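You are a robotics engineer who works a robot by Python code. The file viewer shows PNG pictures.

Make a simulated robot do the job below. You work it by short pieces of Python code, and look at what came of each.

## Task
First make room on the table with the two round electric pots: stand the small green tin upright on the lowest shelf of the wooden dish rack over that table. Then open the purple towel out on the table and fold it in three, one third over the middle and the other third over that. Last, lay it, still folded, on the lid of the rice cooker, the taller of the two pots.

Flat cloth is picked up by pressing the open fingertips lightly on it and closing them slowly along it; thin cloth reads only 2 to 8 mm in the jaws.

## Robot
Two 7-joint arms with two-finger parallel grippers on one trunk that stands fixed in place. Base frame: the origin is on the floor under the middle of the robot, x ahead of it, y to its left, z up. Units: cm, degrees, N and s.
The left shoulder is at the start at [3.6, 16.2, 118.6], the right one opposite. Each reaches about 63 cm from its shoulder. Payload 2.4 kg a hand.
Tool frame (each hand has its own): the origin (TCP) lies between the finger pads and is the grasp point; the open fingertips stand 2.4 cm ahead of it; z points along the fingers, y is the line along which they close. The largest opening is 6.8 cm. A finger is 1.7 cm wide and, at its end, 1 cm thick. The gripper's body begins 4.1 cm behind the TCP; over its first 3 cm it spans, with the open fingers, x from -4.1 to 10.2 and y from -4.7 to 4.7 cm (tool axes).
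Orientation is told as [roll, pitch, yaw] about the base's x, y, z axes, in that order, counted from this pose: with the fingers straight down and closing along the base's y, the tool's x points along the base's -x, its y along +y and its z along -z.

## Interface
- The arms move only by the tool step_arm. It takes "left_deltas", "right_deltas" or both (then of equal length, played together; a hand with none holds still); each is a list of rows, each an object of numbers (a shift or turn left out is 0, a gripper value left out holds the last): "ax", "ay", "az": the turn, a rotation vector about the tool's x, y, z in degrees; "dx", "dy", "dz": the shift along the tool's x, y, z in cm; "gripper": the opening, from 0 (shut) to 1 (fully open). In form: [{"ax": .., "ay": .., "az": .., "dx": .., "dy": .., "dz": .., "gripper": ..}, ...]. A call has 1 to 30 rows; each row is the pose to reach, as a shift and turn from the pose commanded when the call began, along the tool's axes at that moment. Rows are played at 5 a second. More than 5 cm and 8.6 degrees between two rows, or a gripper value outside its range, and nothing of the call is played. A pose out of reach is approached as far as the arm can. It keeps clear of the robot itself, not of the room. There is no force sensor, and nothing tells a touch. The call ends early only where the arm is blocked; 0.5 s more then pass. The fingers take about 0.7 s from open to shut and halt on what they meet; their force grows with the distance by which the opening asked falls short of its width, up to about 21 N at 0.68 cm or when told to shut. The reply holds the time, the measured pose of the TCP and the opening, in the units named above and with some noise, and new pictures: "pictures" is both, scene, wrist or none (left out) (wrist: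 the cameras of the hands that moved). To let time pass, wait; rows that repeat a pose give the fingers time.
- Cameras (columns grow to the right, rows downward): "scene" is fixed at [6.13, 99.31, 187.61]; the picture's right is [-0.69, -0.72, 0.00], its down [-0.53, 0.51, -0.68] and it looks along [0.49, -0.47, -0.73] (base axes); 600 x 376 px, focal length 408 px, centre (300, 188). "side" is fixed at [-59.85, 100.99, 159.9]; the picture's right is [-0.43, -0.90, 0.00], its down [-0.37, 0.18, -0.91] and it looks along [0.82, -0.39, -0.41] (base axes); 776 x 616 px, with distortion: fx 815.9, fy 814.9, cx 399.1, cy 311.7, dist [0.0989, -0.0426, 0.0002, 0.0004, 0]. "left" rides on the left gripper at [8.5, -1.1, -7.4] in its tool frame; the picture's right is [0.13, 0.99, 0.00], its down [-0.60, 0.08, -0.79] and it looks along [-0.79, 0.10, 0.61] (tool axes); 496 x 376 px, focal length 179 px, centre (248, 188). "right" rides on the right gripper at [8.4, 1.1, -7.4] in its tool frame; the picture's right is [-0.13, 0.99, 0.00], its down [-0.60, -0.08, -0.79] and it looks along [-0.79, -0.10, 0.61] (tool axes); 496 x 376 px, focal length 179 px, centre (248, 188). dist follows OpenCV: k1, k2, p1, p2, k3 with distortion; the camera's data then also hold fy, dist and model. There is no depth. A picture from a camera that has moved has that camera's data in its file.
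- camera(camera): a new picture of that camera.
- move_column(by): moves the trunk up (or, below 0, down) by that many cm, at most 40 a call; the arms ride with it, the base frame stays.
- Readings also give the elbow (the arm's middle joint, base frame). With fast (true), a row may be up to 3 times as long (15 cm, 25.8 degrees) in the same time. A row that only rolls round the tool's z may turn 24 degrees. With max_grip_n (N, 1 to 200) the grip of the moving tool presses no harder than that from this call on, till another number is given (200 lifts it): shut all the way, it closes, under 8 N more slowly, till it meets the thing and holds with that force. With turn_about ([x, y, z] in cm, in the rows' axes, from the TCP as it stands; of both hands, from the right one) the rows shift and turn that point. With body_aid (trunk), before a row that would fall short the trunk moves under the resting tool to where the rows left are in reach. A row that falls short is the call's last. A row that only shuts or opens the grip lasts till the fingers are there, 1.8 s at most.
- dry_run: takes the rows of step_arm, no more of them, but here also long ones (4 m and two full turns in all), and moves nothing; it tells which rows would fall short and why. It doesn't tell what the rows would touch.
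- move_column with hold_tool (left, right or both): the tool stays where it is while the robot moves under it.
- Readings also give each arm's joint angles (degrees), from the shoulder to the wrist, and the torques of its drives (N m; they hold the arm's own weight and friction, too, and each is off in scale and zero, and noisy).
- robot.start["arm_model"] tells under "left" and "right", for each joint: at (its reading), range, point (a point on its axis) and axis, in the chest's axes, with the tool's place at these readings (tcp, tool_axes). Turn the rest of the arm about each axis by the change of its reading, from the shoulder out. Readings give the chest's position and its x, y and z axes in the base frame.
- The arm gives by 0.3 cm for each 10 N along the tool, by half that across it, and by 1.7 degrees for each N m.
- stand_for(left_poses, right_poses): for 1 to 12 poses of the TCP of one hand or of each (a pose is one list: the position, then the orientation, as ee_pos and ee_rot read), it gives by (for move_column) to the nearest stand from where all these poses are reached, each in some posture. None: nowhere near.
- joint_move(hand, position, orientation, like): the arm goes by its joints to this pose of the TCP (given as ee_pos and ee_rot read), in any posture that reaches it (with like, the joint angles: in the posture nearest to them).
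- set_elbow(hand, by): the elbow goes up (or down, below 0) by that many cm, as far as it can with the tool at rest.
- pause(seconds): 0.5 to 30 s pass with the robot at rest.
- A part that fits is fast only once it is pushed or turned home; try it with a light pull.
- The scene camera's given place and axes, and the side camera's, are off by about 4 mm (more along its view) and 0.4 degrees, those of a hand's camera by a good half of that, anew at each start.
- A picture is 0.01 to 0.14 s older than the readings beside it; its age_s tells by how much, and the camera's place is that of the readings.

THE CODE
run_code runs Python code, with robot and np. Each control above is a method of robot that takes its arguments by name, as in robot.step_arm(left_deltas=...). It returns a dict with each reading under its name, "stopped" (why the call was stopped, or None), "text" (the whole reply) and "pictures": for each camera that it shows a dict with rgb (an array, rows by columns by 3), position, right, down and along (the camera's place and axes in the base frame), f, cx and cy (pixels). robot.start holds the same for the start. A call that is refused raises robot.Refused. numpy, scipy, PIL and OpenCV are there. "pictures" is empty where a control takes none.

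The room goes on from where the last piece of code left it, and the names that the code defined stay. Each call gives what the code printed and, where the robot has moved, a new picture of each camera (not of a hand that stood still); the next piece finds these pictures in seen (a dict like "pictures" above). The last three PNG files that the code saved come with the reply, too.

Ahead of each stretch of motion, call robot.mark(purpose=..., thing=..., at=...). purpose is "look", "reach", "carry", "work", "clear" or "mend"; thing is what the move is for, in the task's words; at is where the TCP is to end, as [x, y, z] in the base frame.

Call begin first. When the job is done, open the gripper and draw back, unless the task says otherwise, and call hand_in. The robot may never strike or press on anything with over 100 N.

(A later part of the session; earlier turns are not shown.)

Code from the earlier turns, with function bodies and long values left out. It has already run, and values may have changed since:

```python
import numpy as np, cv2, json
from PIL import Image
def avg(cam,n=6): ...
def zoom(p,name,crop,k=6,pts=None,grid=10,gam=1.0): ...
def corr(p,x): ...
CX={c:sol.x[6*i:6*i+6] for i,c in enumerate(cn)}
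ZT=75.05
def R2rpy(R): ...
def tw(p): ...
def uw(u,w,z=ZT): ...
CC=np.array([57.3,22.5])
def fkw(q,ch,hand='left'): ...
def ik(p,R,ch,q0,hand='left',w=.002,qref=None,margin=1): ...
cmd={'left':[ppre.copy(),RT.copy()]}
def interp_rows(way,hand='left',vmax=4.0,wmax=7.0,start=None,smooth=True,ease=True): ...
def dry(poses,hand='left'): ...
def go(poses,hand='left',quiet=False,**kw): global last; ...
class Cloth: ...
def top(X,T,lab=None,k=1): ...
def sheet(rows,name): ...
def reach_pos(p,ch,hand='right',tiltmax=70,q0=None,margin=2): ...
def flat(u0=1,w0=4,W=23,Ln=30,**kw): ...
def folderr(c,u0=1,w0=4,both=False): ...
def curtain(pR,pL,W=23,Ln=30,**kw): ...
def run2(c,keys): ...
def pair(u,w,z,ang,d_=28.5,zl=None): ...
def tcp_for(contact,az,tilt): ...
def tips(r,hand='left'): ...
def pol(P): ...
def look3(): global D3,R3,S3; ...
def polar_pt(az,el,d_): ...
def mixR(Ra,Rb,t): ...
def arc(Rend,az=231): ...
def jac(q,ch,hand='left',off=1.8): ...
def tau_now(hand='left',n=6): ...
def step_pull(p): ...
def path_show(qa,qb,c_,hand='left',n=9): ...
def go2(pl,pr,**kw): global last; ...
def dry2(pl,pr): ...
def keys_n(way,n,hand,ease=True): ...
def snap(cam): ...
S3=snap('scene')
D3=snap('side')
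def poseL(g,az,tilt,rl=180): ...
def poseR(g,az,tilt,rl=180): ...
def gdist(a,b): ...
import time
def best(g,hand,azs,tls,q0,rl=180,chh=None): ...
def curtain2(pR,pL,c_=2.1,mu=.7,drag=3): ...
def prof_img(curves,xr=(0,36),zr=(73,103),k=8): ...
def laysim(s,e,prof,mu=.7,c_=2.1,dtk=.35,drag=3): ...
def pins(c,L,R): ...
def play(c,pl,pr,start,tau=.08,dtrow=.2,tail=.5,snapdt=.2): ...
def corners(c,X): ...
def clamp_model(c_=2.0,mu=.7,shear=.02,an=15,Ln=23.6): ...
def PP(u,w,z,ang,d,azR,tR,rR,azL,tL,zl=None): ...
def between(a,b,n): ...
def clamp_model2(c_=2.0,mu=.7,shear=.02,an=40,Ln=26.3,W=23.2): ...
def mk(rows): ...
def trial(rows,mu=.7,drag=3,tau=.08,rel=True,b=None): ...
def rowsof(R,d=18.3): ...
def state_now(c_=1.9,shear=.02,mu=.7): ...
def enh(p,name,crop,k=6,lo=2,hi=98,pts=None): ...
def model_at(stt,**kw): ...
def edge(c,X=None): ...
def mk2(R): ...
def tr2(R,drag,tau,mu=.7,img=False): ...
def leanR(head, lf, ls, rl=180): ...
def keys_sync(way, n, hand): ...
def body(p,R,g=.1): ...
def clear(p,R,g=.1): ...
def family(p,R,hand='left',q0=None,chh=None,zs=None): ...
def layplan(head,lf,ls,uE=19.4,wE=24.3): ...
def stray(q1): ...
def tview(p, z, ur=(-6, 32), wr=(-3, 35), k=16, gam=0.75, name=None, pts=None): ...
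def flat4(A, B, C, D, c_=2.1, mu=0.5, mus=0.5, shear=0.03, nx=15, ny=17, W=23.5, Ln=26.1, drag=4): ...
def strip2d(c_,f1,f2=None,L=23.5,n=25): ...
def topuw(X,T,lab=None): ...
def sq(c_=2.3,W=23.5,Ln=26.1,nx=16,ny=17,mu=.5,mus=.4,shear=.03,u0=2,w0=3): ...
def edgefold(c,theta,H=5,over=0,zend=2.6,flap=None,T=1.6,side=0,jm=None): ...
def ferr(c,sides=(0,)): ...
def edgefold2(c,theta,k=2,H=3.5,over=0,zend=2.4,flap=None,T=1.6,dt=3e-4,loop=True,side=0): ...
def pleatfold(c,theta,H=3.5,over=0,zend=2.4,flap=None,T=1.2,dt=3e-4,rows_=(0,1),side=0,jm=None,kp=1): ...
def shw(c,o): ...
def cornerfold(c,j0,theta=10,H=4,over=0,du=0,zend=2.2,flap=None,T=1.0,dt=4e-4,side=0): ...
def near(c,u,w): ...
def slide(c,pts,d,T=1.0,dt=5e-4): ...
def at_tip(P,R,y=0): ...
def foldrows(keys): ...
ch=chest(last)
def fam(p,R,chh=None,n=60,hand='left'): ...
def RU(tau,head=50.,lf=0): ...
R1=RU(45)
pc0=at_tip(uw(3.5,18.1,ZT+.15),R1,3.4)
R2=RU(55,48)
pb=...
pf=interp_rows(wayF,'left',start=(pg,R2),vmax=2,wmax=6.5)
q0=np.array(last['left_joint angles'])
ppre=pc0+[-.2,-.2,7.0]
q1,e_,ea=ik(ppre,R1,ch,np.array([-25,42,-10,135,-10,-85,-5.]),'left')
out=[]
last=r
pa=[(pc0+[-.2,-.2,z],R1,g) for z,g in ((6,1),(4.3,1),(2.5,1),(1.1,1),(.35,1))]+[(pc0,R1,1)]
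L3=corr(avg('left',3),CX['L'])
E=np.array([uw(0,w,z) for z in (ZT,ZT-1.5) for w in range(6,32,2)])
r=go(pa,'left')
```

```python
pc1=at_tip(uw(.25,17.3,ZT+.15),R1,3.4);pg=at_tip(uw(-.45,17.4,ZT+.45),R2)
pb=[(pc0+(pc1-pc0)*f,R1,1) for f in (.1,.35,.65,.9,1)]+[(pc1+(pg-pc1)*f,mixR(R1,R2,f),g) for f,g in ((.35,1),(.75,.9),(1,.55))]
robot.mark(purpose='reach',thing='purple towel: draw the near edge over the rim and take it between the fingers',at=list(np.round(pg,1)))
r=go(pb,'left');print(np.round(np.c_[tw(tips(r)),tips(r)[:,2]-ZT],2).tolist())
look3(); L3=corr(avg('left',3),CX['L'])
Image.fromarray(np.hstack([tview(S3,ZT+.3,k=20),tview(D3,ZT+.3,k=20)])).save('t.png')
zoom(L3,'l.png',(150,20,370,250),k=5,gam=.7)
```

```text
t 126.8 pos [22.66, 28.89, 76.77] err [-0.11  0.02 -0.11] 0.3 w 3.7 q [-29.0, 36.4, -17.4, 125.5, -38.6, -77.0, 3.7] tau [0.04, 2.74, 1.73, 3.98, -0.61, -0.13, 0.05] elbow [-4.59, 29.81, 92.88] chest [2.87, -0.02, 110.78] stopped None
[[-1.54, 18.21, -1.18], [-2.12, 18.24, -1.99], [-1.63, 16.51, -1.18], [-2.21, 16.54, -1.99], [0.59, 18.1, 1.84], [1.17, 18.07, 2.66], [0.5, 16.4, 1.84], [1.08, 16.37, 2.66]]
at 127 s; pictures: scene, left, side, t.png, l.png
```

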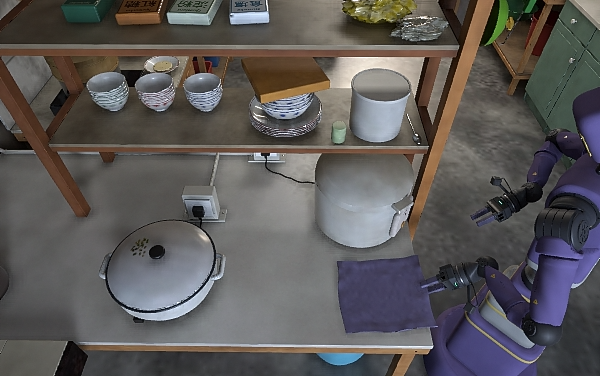

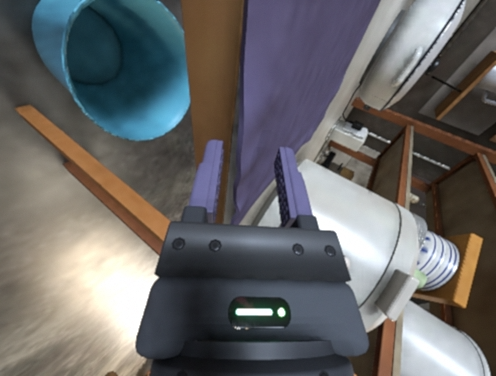

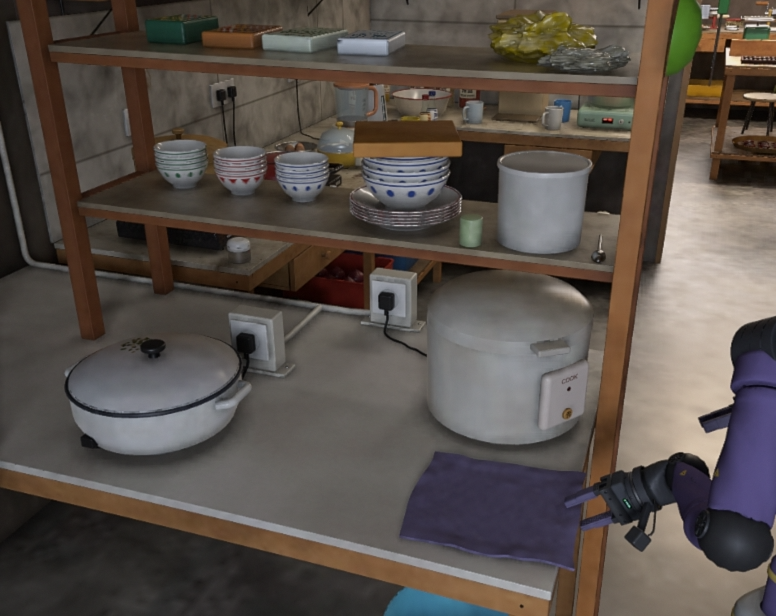

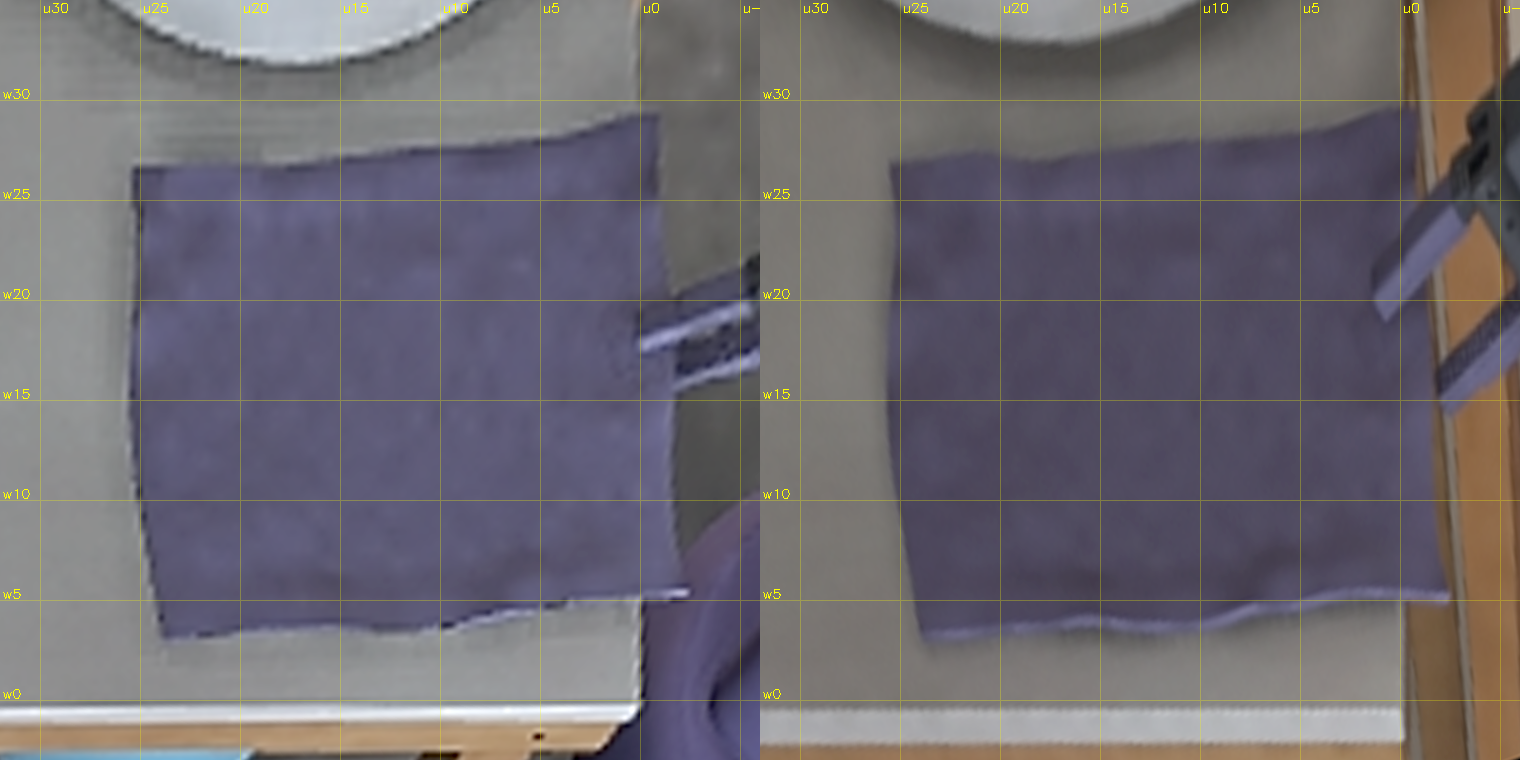

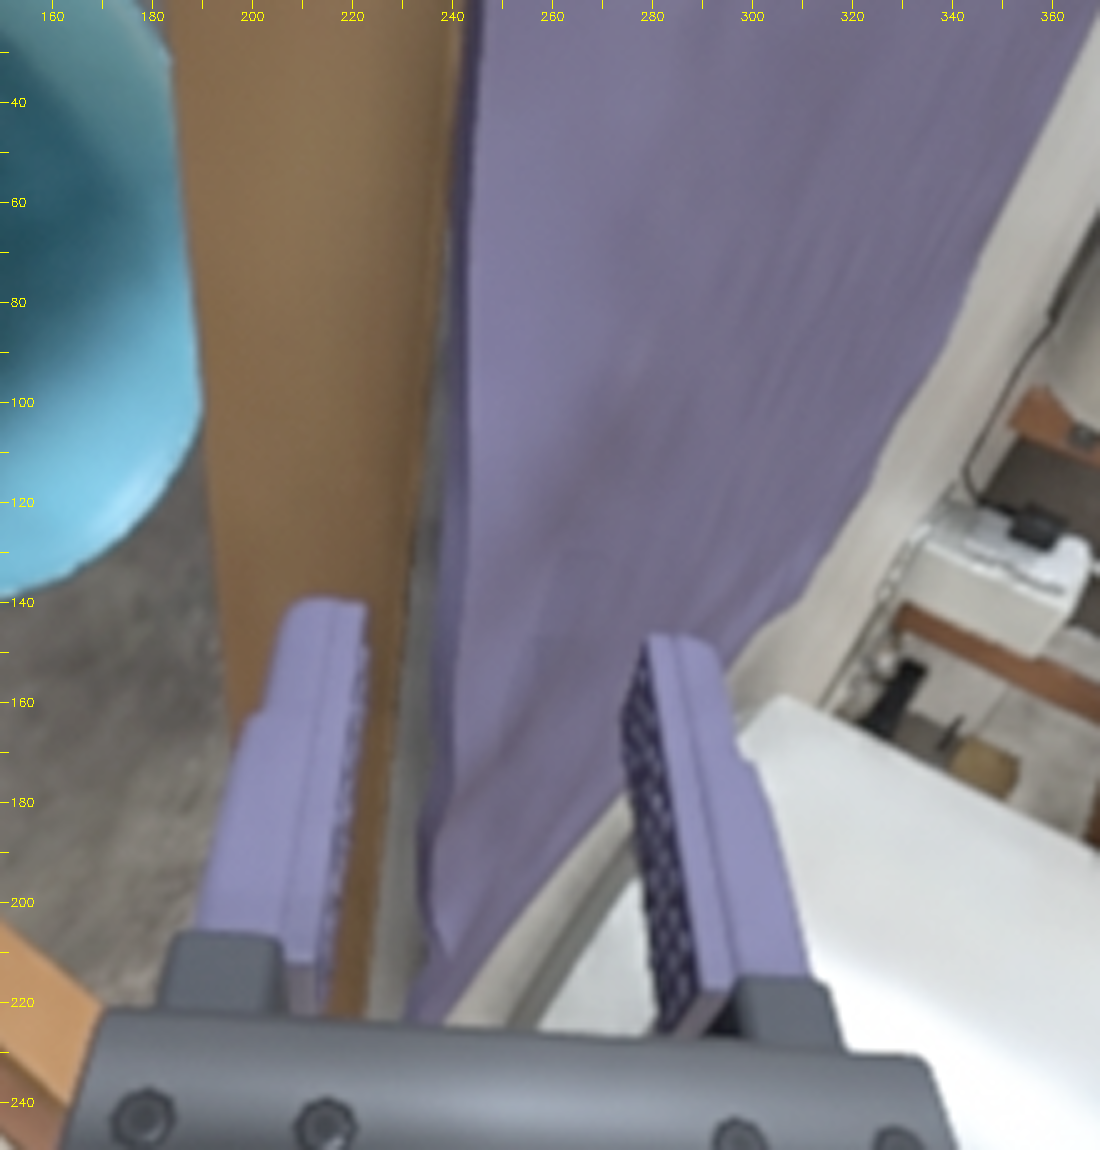

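```python
pg2=at_tip(uw(.45,17.35,ZT+1.4),R2)
rows_=[(pg+(pg2-pg)*.6,R2,.5),(pg2,R2,.3),(pg2,R2,0)]
r=go(rows_,'left');print(np.round(np.c_[tw(tips(r)),tips(r)[:,2]-ZT],2).tolist())
look3(); L3=corr(avg('left',3),CX['L'])
zoom(L3,'l.png',(150,20,370,250),k=5,gam=.7);zoom(D3,'d.png',(480,440,680,590),k=5,gam=.7)
```

```text
t 128.1 pos [23.32, 29.62, 77.84] err [-0.05  0.08  0.01] 0.0 w 0.28 q [-29.0, 38.0, -15.5, 127.1, -36.4, -77.4, 2.5] tau [-0.06, 3.29, 1.88, 4.0, -0.59, -0.1, 0.02] elbow [-4.41, 30.68, 93.19] chest [2.79, 0.08, 110.71] stopped None
[[0.44, 18.11, 1.3], [-0.14, 18.14, 0.48], [0.35, 16.41, 1.3], [-0.23, 16.44, 0.48], [0.6, 18.1, 1.53], [1.17, 18.07, 2.35], [0.51, 16.4, 1.53], [1.08, 16.37, 2.35]]
at 128 s; pictures: scene, left, side, l.png, d.png
```

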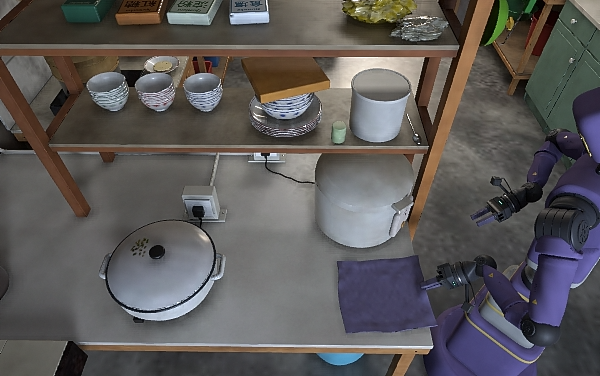

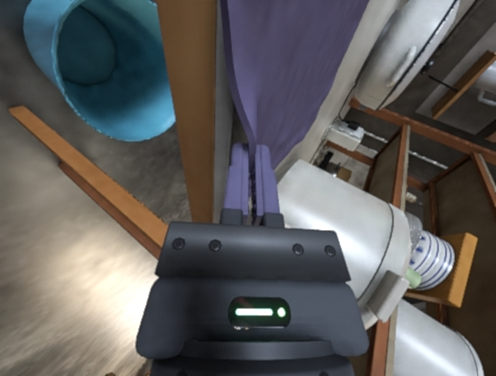

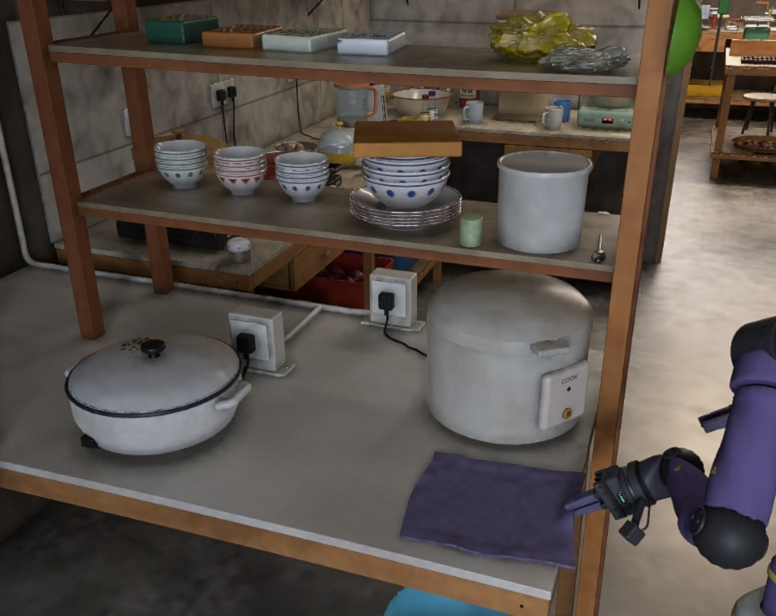

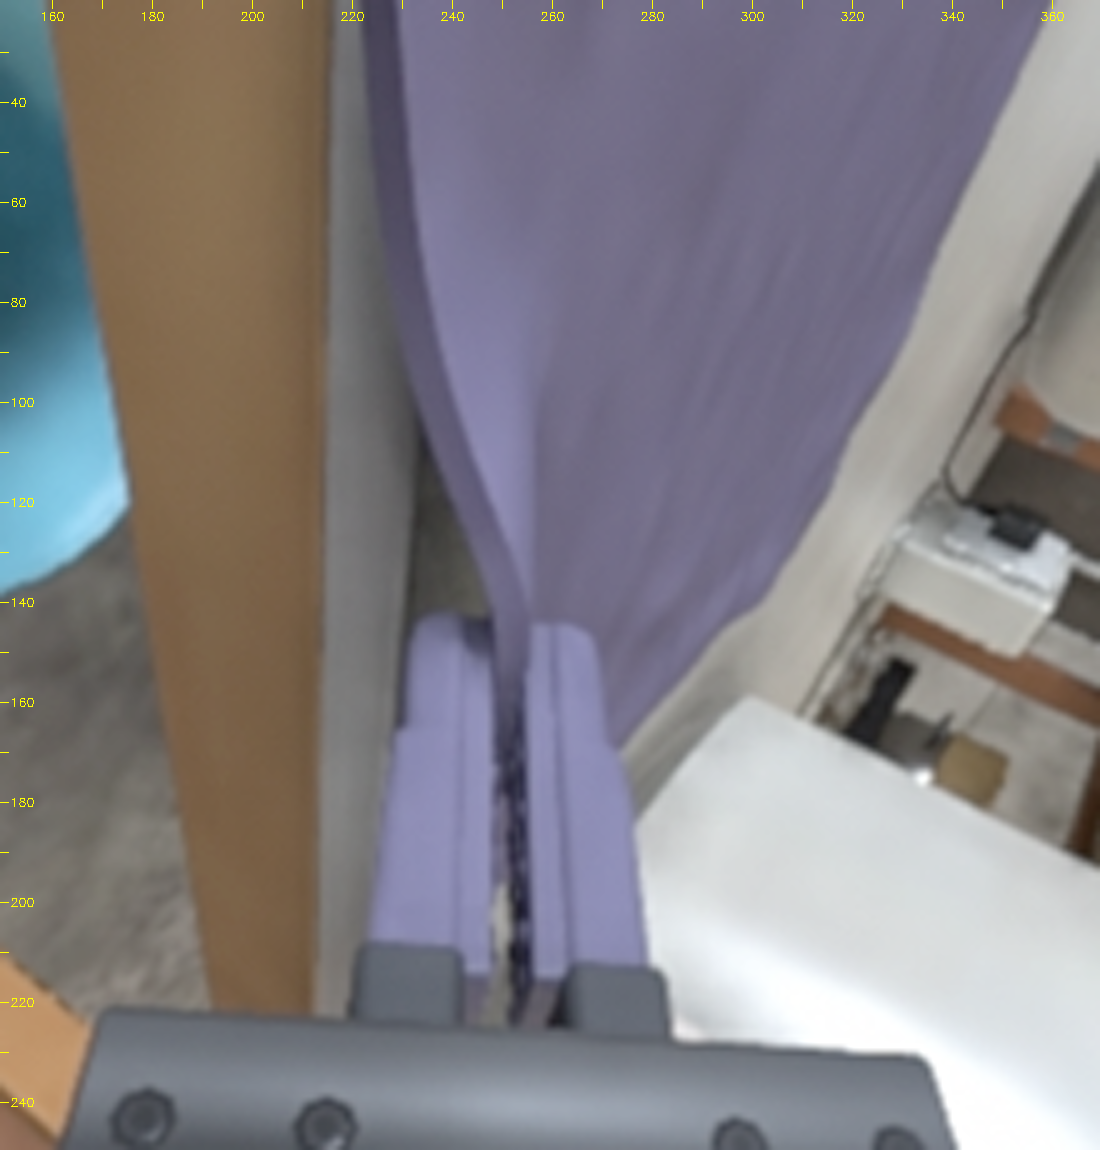

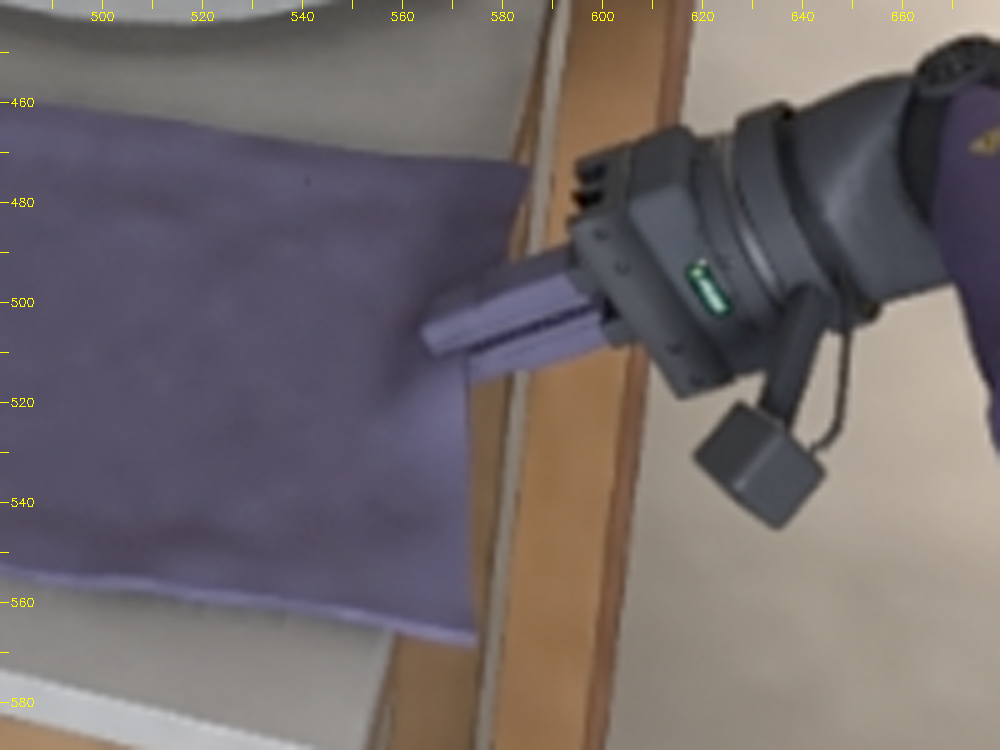

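```python
keysF=[(-1.6,17.5,1.6,50,48,1.4),(-3.1,17.6,2.0,43,48,1.4),(-2.3,17.5,4.2,30,48,1.8),(.9,17.1,5.9,13,48,2.2),(4.8,16.6,6.0,-3,48,2.2),(8.1,16.1,4.6,-15,48,2.0),(9.7,15.8,2.7,-24,48,1.5)]
wayF=foldrows(keysF);pf=interp_rows(wayF,'left',vmax=2,wmax=6.5);print(len(pf),dry(pf))
OFF=uw(30,0)-uw(0,0)
def simfold(c_,nx,ny,mu=.4,rows=pf):
    # i: BC->DA, j: CD->AB
    c=flat4((24+30,3.3),(25.4+30,26.7),(-.9+30,29.2),(-2.2+30,5.3),c_=c_,mu=mu,mus=.5,shear=.05,nx=nx,ny=ny,W=23.7,Ln=26.3,drag=2);c.cooker=False
    m=nx//2;c.pin=np.array([c.I[m,0],c.I[m,1]]);hy=c.h[1];loc=np.array([[0,0,1.0],[0,0,1.0+hy]])
    P=lambda a:a[0]+OFF+loc@a[1].T
    X0=c.X[c.pin].copy();X1=P(cmd['left']);dt=4e-4;c.run(.3,lambda s_:X0+(X1-X0)*s_,dt=dt);o=[]
    for a in rows:
        X0,X1=X1,P(a);c.run(.2,lambda s_:X0+(X1-X0)*s_,dt=dt);o.append(c.X-OFF)
    c.run(.3,lambda s_:X1,dt=dt);o.append(c.X-OFF);c.pin=None;c.run(.8,dt=dt);o.append(c.X-OFF)
    Y=o[-1];mid=tw(Y[c.I[m]])[:,0];print(c_,ny,'fold u',round(mid.min(),1),'edge u',round(mid[0],1),'AB u',round(mid[-1],1),corners(c,Y))
    return [top(Z,c.T) for Z in (o[5],o[8],o[-2],o[-1])]+[prof_img([(tw(Z[c.I[m]])[:,0],Z[c.I[m],2]) for Z in o],xr=(-6,28),zr=(74,104))]
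sheet([simfold(2.3,15,17),simfold(2.4,17,23)],'sim.png')
```

```text
14 every row is in reach
2.3 17 fold u 3.9 edge u 12.0 AB u 21.9 [[13.1, 28.0, 75.6], [22.9, 27.1, 75.2], [20.9, 3.5, 75.2], [11.0, 4.4, 75.6]]
2.4 23 fold u 3.8 edge u 10.7 AB u 22.0 [[13.2, 27.1, 75.6], [23.1, 27.0, 75.2], [20.9, 3.4, 75.2], [8.8, 3.9, 75.5]]
at 128 s; pictures: scene, side, sim.png
```

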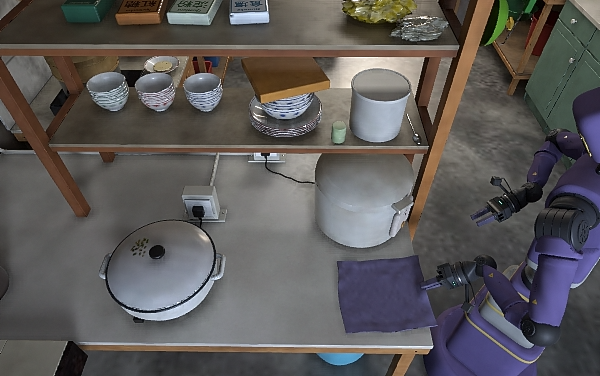

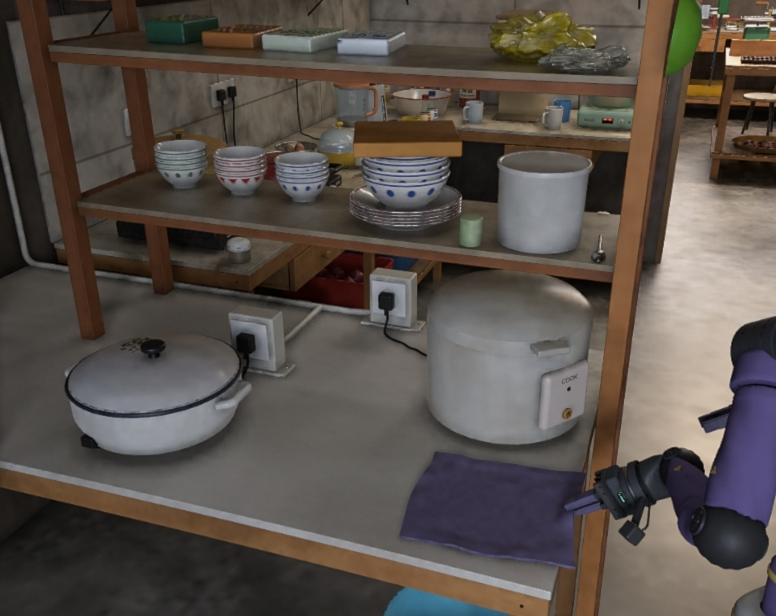

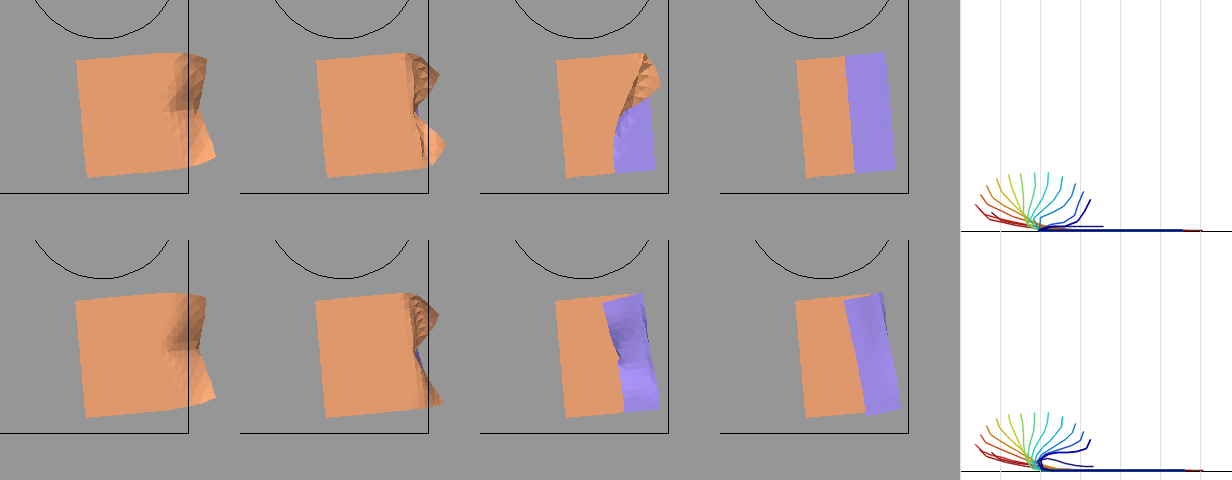

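```python
keysF=[(-1.6,17.5,1.7,44,48,1.4),(-3.0,17.6,2.2,30,48,1.4),(-2.0,17.5,4.0,12,48,1.8),(1.2,17.1,5.5,-4,48,2.2),(5.0,16.6,5.7,-17,48,2.4),(8.4,16.1,4.5,-27,48,2.2),(10.3,15.8,2.9,-32,48,1.6)]
wayF=foldrows(keysF);pf=interp_rows(wayF,'left',vmax=2,wmax=7.8);print(len(pf),dry(pf))
sheet([simfold(2.3,15,17,rows=pf),simfold(2.4,17,23,rows=pf),simfold(1.9,15,17,mu=.8,rows=pf)],'sim.png')
print([clear(a[0],a[1]) for a in pf[-1:]])
```

```text
13 left hand would fall short: row 13 (row 13: the arm is stretched; short by 0.8 cm and 1.0 degrees; the last pose is in reach with the trunk moved by -15.0 cm; with body_aid the robot looks for a place from which the rows are in reach)
2.3 17 fold u 4.0 edge u 12.1 AB u 22.0 [[13.3, 27.9, 75.6], [23.2, 27.0, 75.2], [21.0, 3.5, 75.2], [11.1, 4.3, 75.6]]
2.4 23 fold u 4.4 edge u 11.7 AB u 22.2 [[13.8, 27.2, 75.6], [23.3, 27.0, 75.2], [21.1, 3.4, 75.2], [9.3, 3.9, 75.6]]
1.9 17 fold u 4.6 edge u 12.7 AB u 22.5 [[14.0, 27.8, 75.6], [23.9, 26.9, 75.2], [21.7, 3.4, 75.2], [11.9, 4.3, 75.6]]
[{'tipz': np.float64(2.19), 'bodyz': np.float64(5.9), 'cook': np.float64(11.8), 'xmax': np.float64(39.4)}]
at 128 s; pictures: scene, side, sim.png
```

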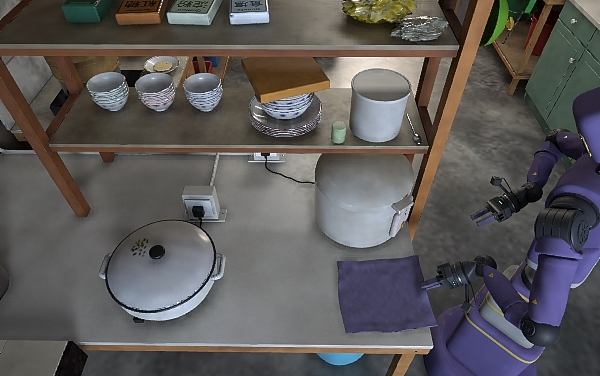

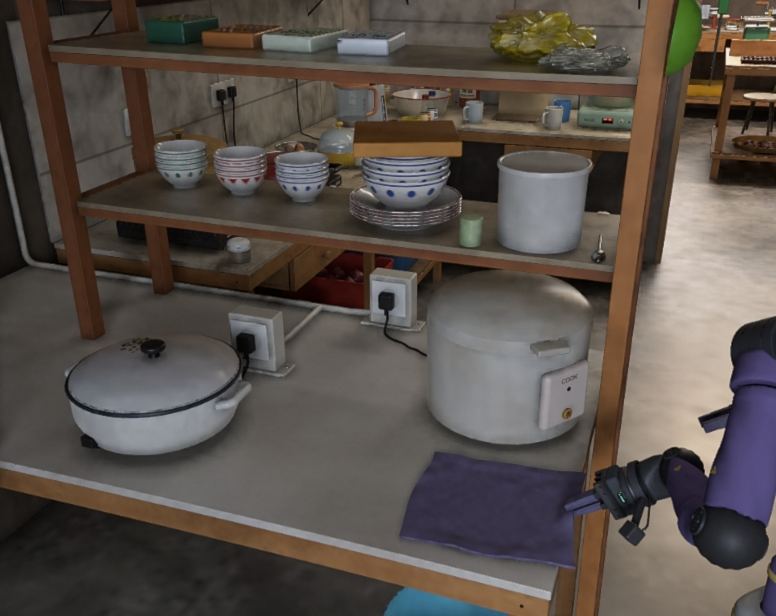

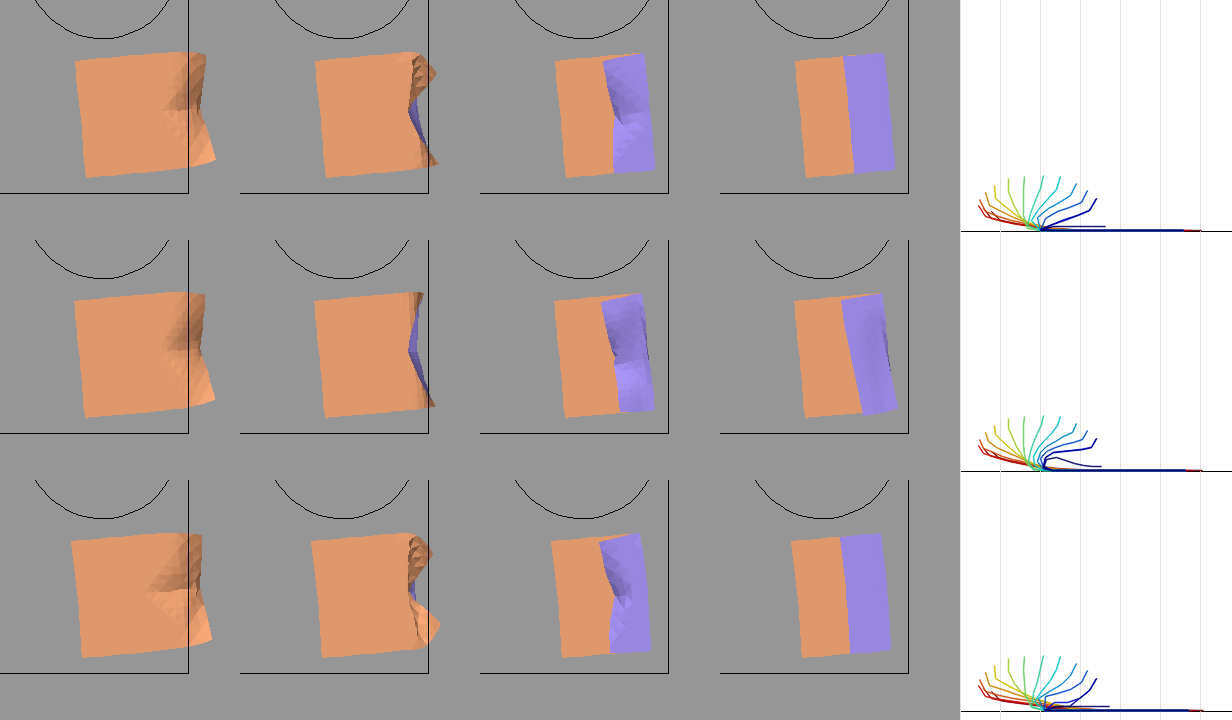

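```python
keysF=[(-1.6,17.5,1.7,44,48,1.4),(-3.0,17.6,2.2,30,48,1.4),(-2.0,17.5,4.0,12,48,1.8),(1.2,17.1,5.5,-4,48,2.2),(5.0,16.6,5.7,-17,48,2.4),(8.4,16.2,4.5,-24,48,2.2),(10.3,15.9,2.7,-24,48,1.5)]
wayF=foldrows(keysF);pf=interp_rows(wayF,'left',vmax=2,wmax=7.8);t=dry(pf);print(len(pf),t)
assert 'every row' in t
robot.mark(purpose='work',thing='purple towel: fold the near third over the middle',at=list(np.round(pf[-1][0],1)))
r=go(pf,'left')
look3(); L3=corr(avg('left',3),CX['L'])
Image.fromarray(np.hstack([tview(S3,ZT+.4,k=20),tview(D3,ZT+.4,k=20)])).save('t.png')
zoom(D3,'d.png',(390,420,620,590),k=5,gam=.7)
```

```text
13 every row is in reach
t 132.0 pos [31.27, 39.61, 80.0] err [-0.01 -0.11  0.06] 0.3 w 0.28 q [44.2, 51.5, -24.0, 44.5, 65.4, -104.1, -64.1] tau [5.3, 6.39, 2.12, 2.07, 0.11, -0.4, 0.03] elbow [16.07, 34.33, 99.71] chest [3.02, 0.22, 110.72] stopped None
at 132 s; pictures: scene, left, side, t.png, d.png
```

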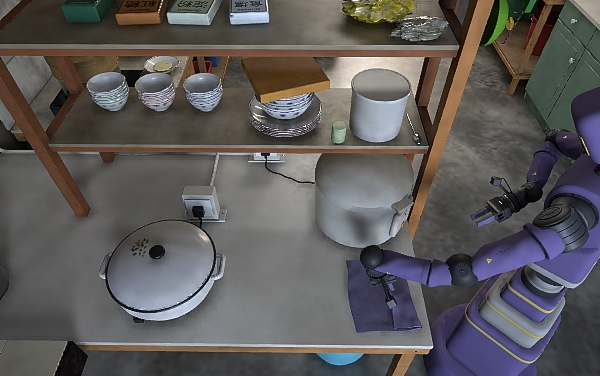

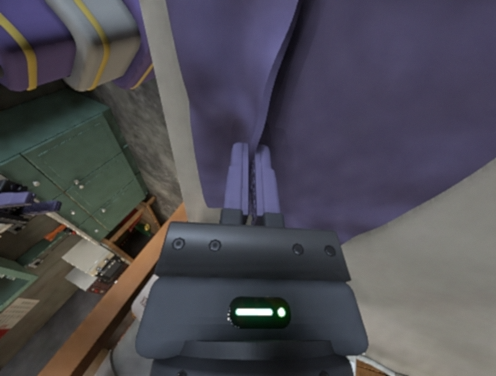

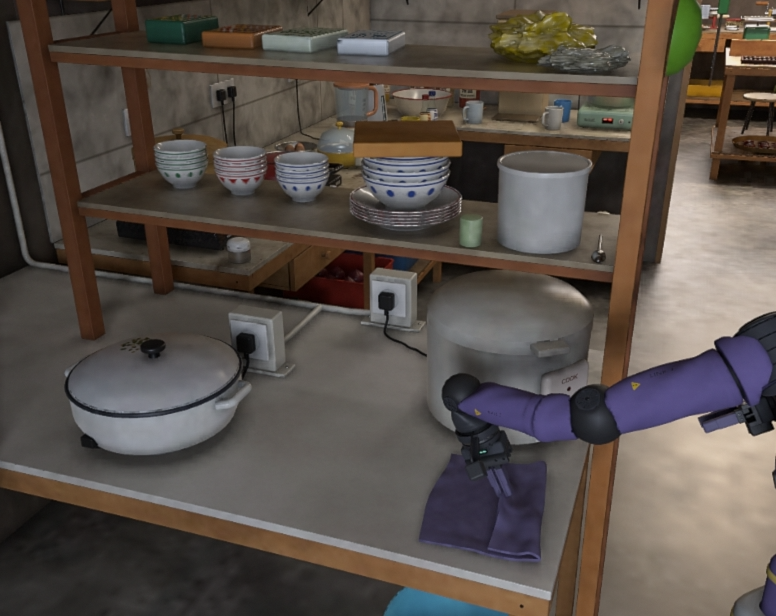

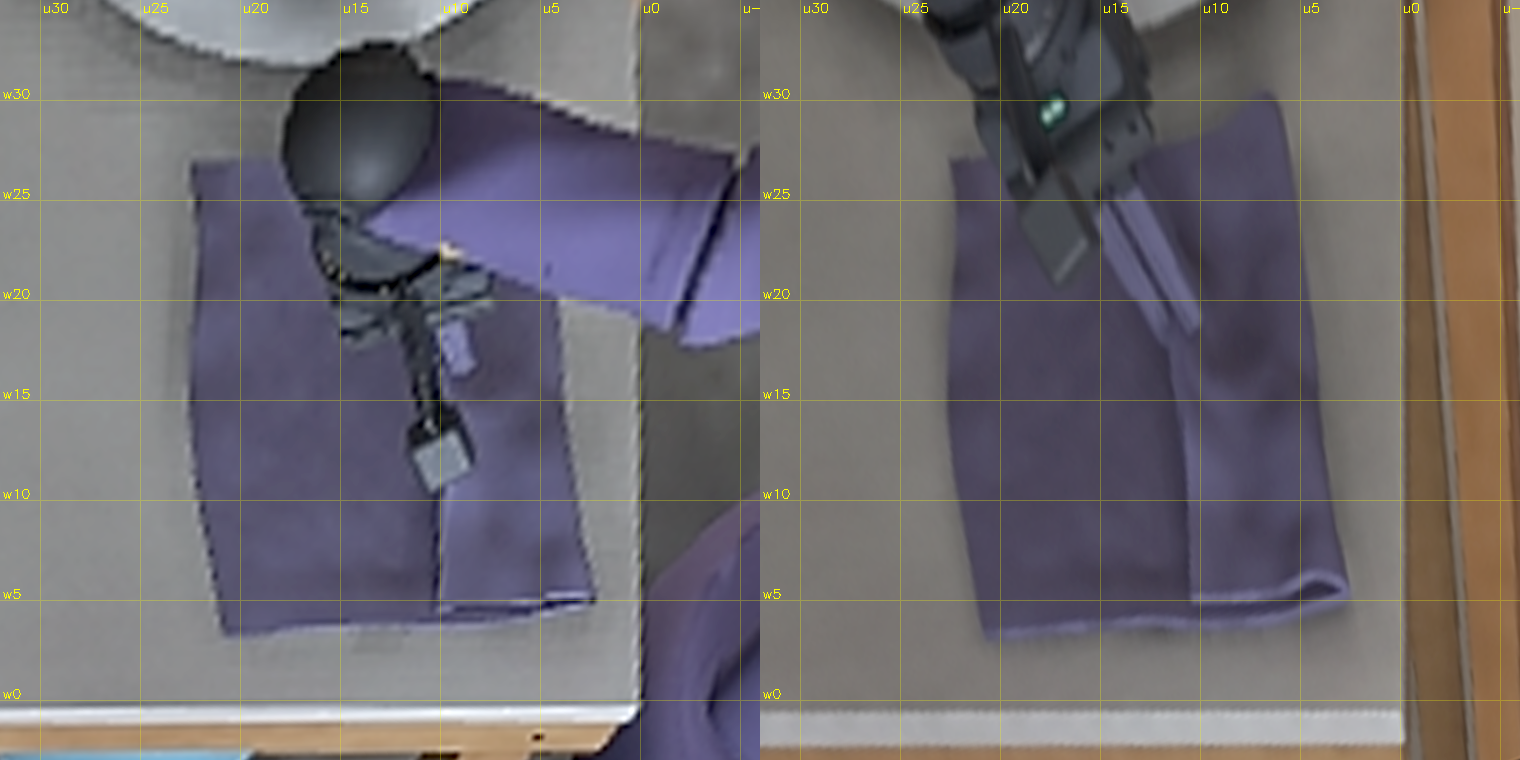

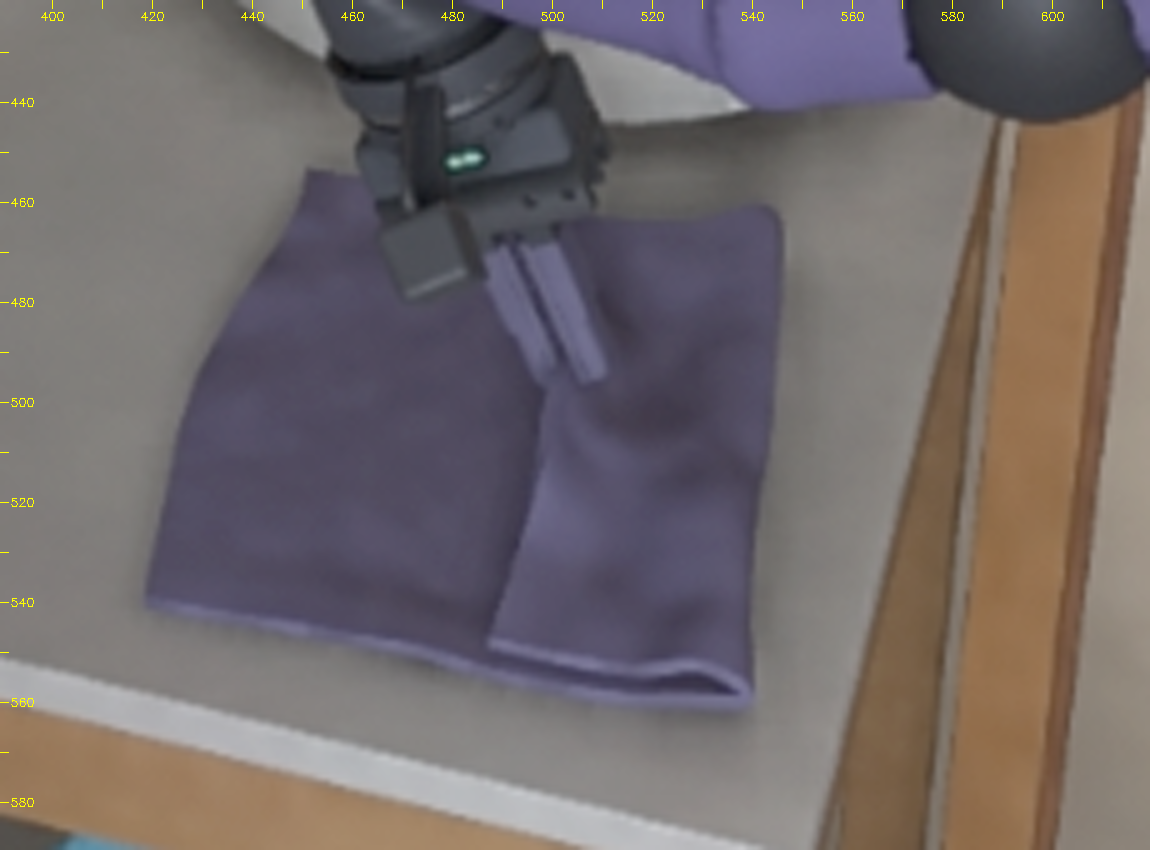

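```python
def FR(u,w,h,t,g,hd_=48): R=RU(t,hd_);return (at_tip(uw(u,w,ZT+h),R),R,g)
rows_=[FR(10.6,15.6,2.45,-23,0),FR(10.9,15.2,2.2,-22,0),FR(10.95,15.15,2.25,-21.5,.3),FR(11.0,15.15,2.35,-21,.5),FR(11.2,15.15,2.5,-20,.55),FR(11.8,15.15,3.1,-17,.55),FR(12.6,15.1,4.5,-12,.55),FR(13.5,15.1,6.3,-6,.55),FR(14.3,15.1,8,-1,.55)]
t=dry(rows_);print(t);assert 'every row' in t
robot.mark(purpose='clear',thing='purple towel: let go of the first third',at=list(np.round(rows_[-1][0],1)))
r=go(rows_,'left')
look3(); L3=corr(avg('left',3),CX['L'])
Image.fromarray(np.hstack([tview(S3,ZT+.4,k=16),tview(D3,ZT+.4,k=16),tview(L3,ZT+.4,k=16)])).save('t.png')
zoom(D3,'d.png',(390,420,620,590),k=5,gam=.7)
```

```text
every row is in reach
t 134.8 pos [32.93, 42.52, 85.45] err [0.01 0.1  0.  ] 0.4 w 3.72 q [29.6, 65.1, -15.1, 75.9, 66.1, -95.0, -48.6] tau [4.38, 8.33, 3.94, 1.95, -0.03, -0.15, 0.05] elbow [10.84, 37.75, 102.04] chest [3.01, 0.24, 110.72] stopped None
at 135 s; pictures: scene, left, side, t.png, d.png
```

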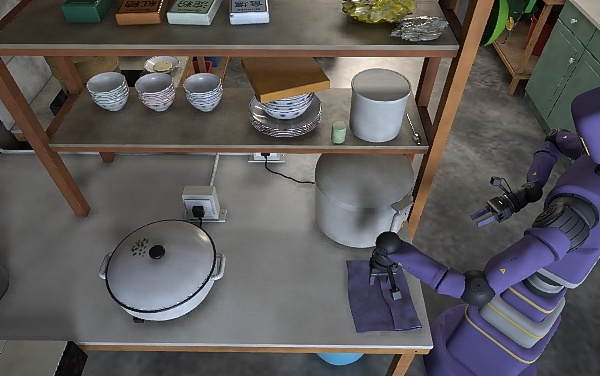

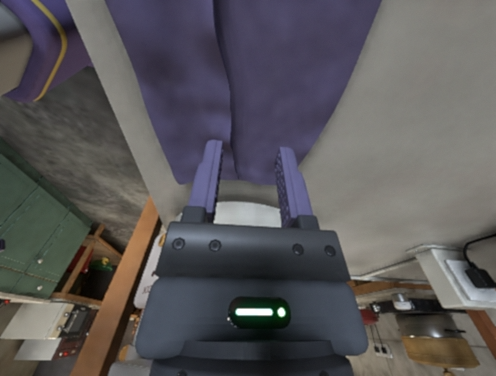

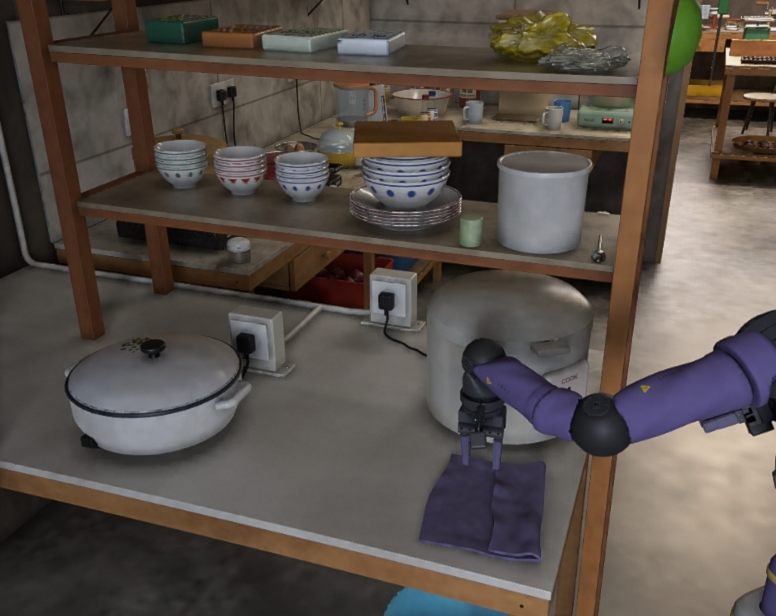

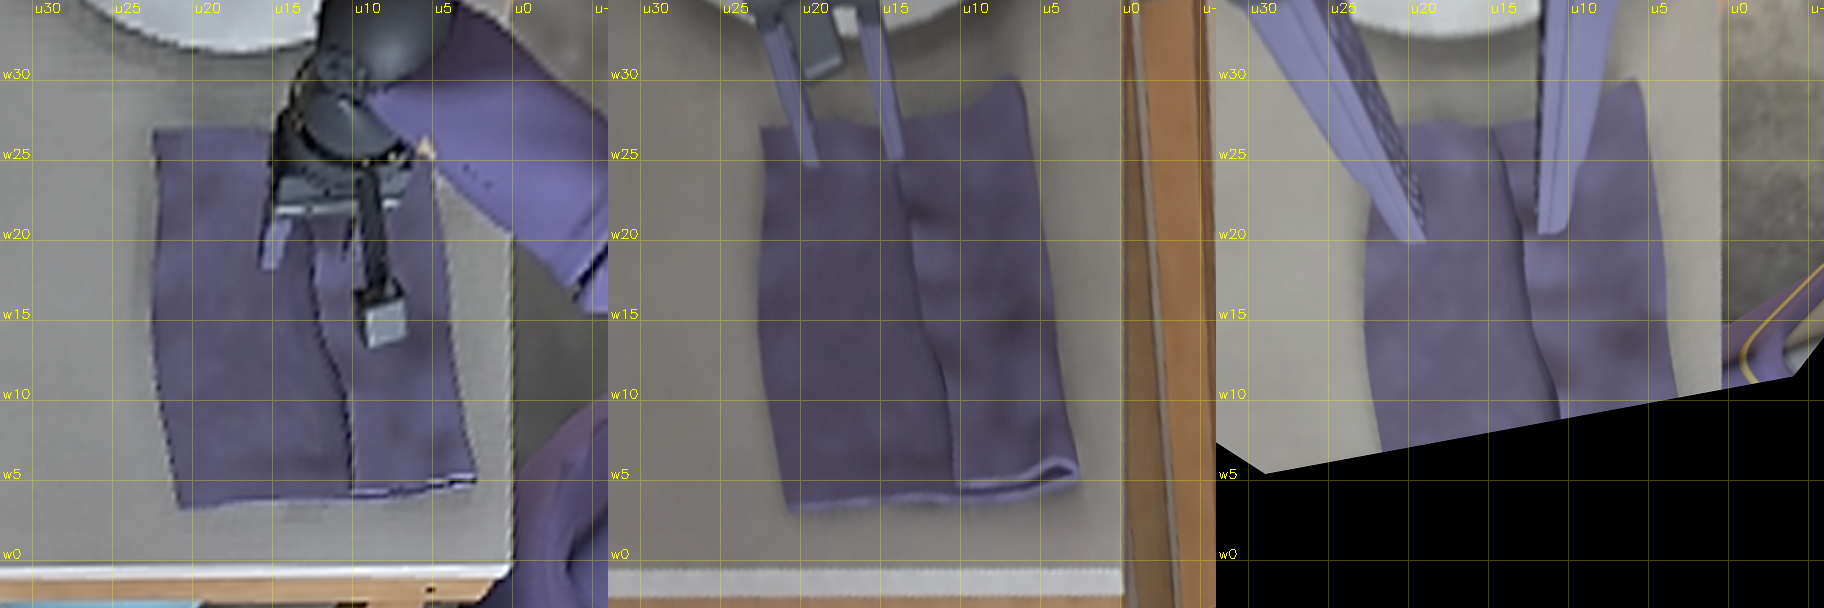

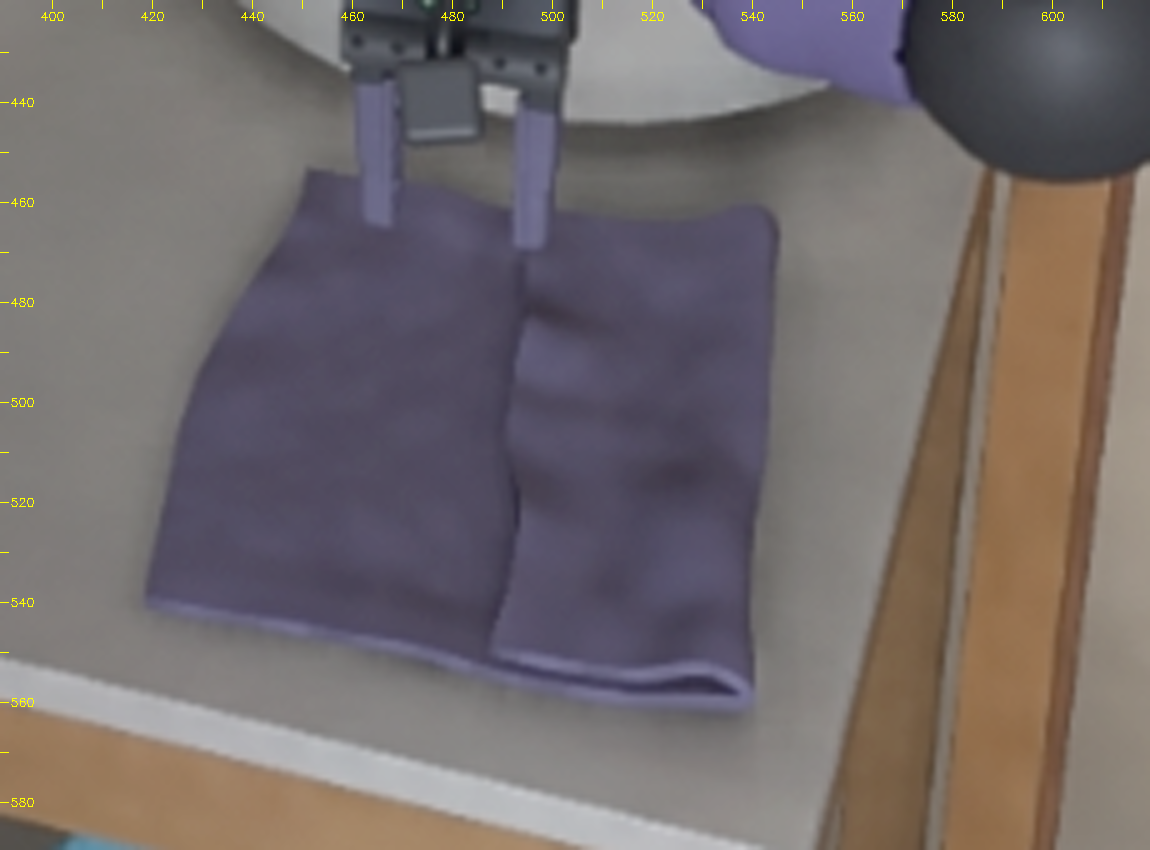

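```python
def oncefolded(c_,nx,ny,mu=.4,mus=.6):
    c=Cloth(W=23.7,Ln=26.5,nx=nx,ny=ny,th=.36,c=c_,mu=mu,mus=mus,shear=.04,drag=8);c.cooker=False
    s=c.uv[:,1];hy=c.h[1];f1=round(8.5/hy)*hy
    x=np.where(s>=f1-1e-6,s-f1,f1-s);z=np.where(s>=f1-1e-6,0,.5)
    c.X=np.array([uw(30+22.5-(26.5-f1)+xx,27.3-a,ZT+.18+zz) for xx,zz,a in zip(x,z,c.uv[:,0])]);c.run(.4,dt=4e-4);c.drag=2;return c
def fold2sim(c,rows,k,start,dt=4e-4,lag=True):
    hy=c.h[1];m=c.nx//2
    idx=[c.I[m,-1-i] for i in range(2*k+1)];c.pin=np.array(idx)
    loc=np.array([[0,.18*np.sign(k-i),2.3-(k-abs(i-k))*hy*.99] for i in range(2*k+1)])
    P=lambda a:a[0]+OFF+loc@a[1].T
    X0=c.X[c.pin].copy();X1=P(start);sh=X0[-1]-X1[-1];sh[2]=0;X1=X1+sh
    def g0(s_):
        Y=X0+(X1-X0)*s_;Y[:,2]=X0[:,2]+(X1[:,2]-X0[:,2])*np.sqrt(1-(1-s_)**2);return Y
    c.run(.4,g0,dt=dt);c.run(.2,lambda s_:X1,dt=dt);o=[]
    for a in rows:
        X0,X1=X1,P(a)+sh;c.run(.2,lambda s_:X0+(X1-X0)*s_,dt=dt);o.append(c.X-OFF)
    c.run(.4,lambda s_:X1,dt=dt);o.append(c.X-OFF);c.pin=None;c.run(.8,dt=dt);o.append(c.X-OFF)
    Y=o[-1];mid=tw(Y[c.I[m]])[:,0];print('  hy',round(hy,2),'loop',round(2*k*hy,1),'fold1',round(mid[:c.ny//2].min(),1),'fold2',round(mid.max(),1),'edge',round(mid[-1],1),'B,A',corners(c,Y)[1:3])
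    n=len(rows);return [top(Z,c.T) for Z in (o[n//3],o[2*n//3],o[-2],o[-1])]+[prof_img([(tw(Z[c.I[m]])[:,0],Z[c.I[m],2]) for Z in o],xr=(-6,28),zr=(74,104))]
def plan2(loop,tauE=68,over=.8,hE=3.6,wmax=8.3,w0=15.1,uE=22.5,uF=13.4,hd_=49):
    u0=uE-loop;r_=u0-uF
    ks=[(u0-.2,w0,1.6,10,hd_,1.6),(uF+r_*.55,w0+.15,r_*.8+.3,32,hd_,2.4),(uF-r_*.15,w0+.4,r_*.92+.3,52,hd_,2.4),(uF-r_*.8-over*.5,w0+.6,max(hE+.6,r_*.7),tauE-4,hd_,2.4),(uF-r_*.88-over,w0+.7,hE,tauE,hd_,1.5)]
    s0=FR(u0,w0,.33,-4,0,hd_);return s0,interp_rows(foldrows(ks),'left',start=s0[:2],vmax=2,wmax=wmax)
t0=time.time();rows=[]
for c_,nx,ny,k in ((2.2,15,16,1),(2.4,17,25,2),(2.0,13,13,1)):
    c=oncefolded(c_,nx,ny);s0,pf2=plan2(2*k*c.h[1]);print(c_,len(pf2));rows.append(fold2sim(c,pf2,k,s0))
sheet(rows,'sim.png');print(time.time()-t0)
```

```text
2.2 10
  hy 1.77 loop 3.5 fold1 4.8 fold2 15.3 edge 8.4 B,A [[8.4, 27.3, 75.9], [8.5, 3.6, 75.9]]
2.4 10
  hy 1.1 loop 4.4 fold1 3.6 fold2 13.5 edge 4.8 B,A [[4.9, 27.3, 75.9], [4.8, 3.6, 76.0]]
2.0 10
  hy 2.21 loop 4.4 fold1 4.7 fold2 13.5 edge 6.5 B,A [[8.7, 28.0, 75.9], [4.6, 4.7, 75.6]]
40.67713737487793
at 135 s; pictures: sim.png
```

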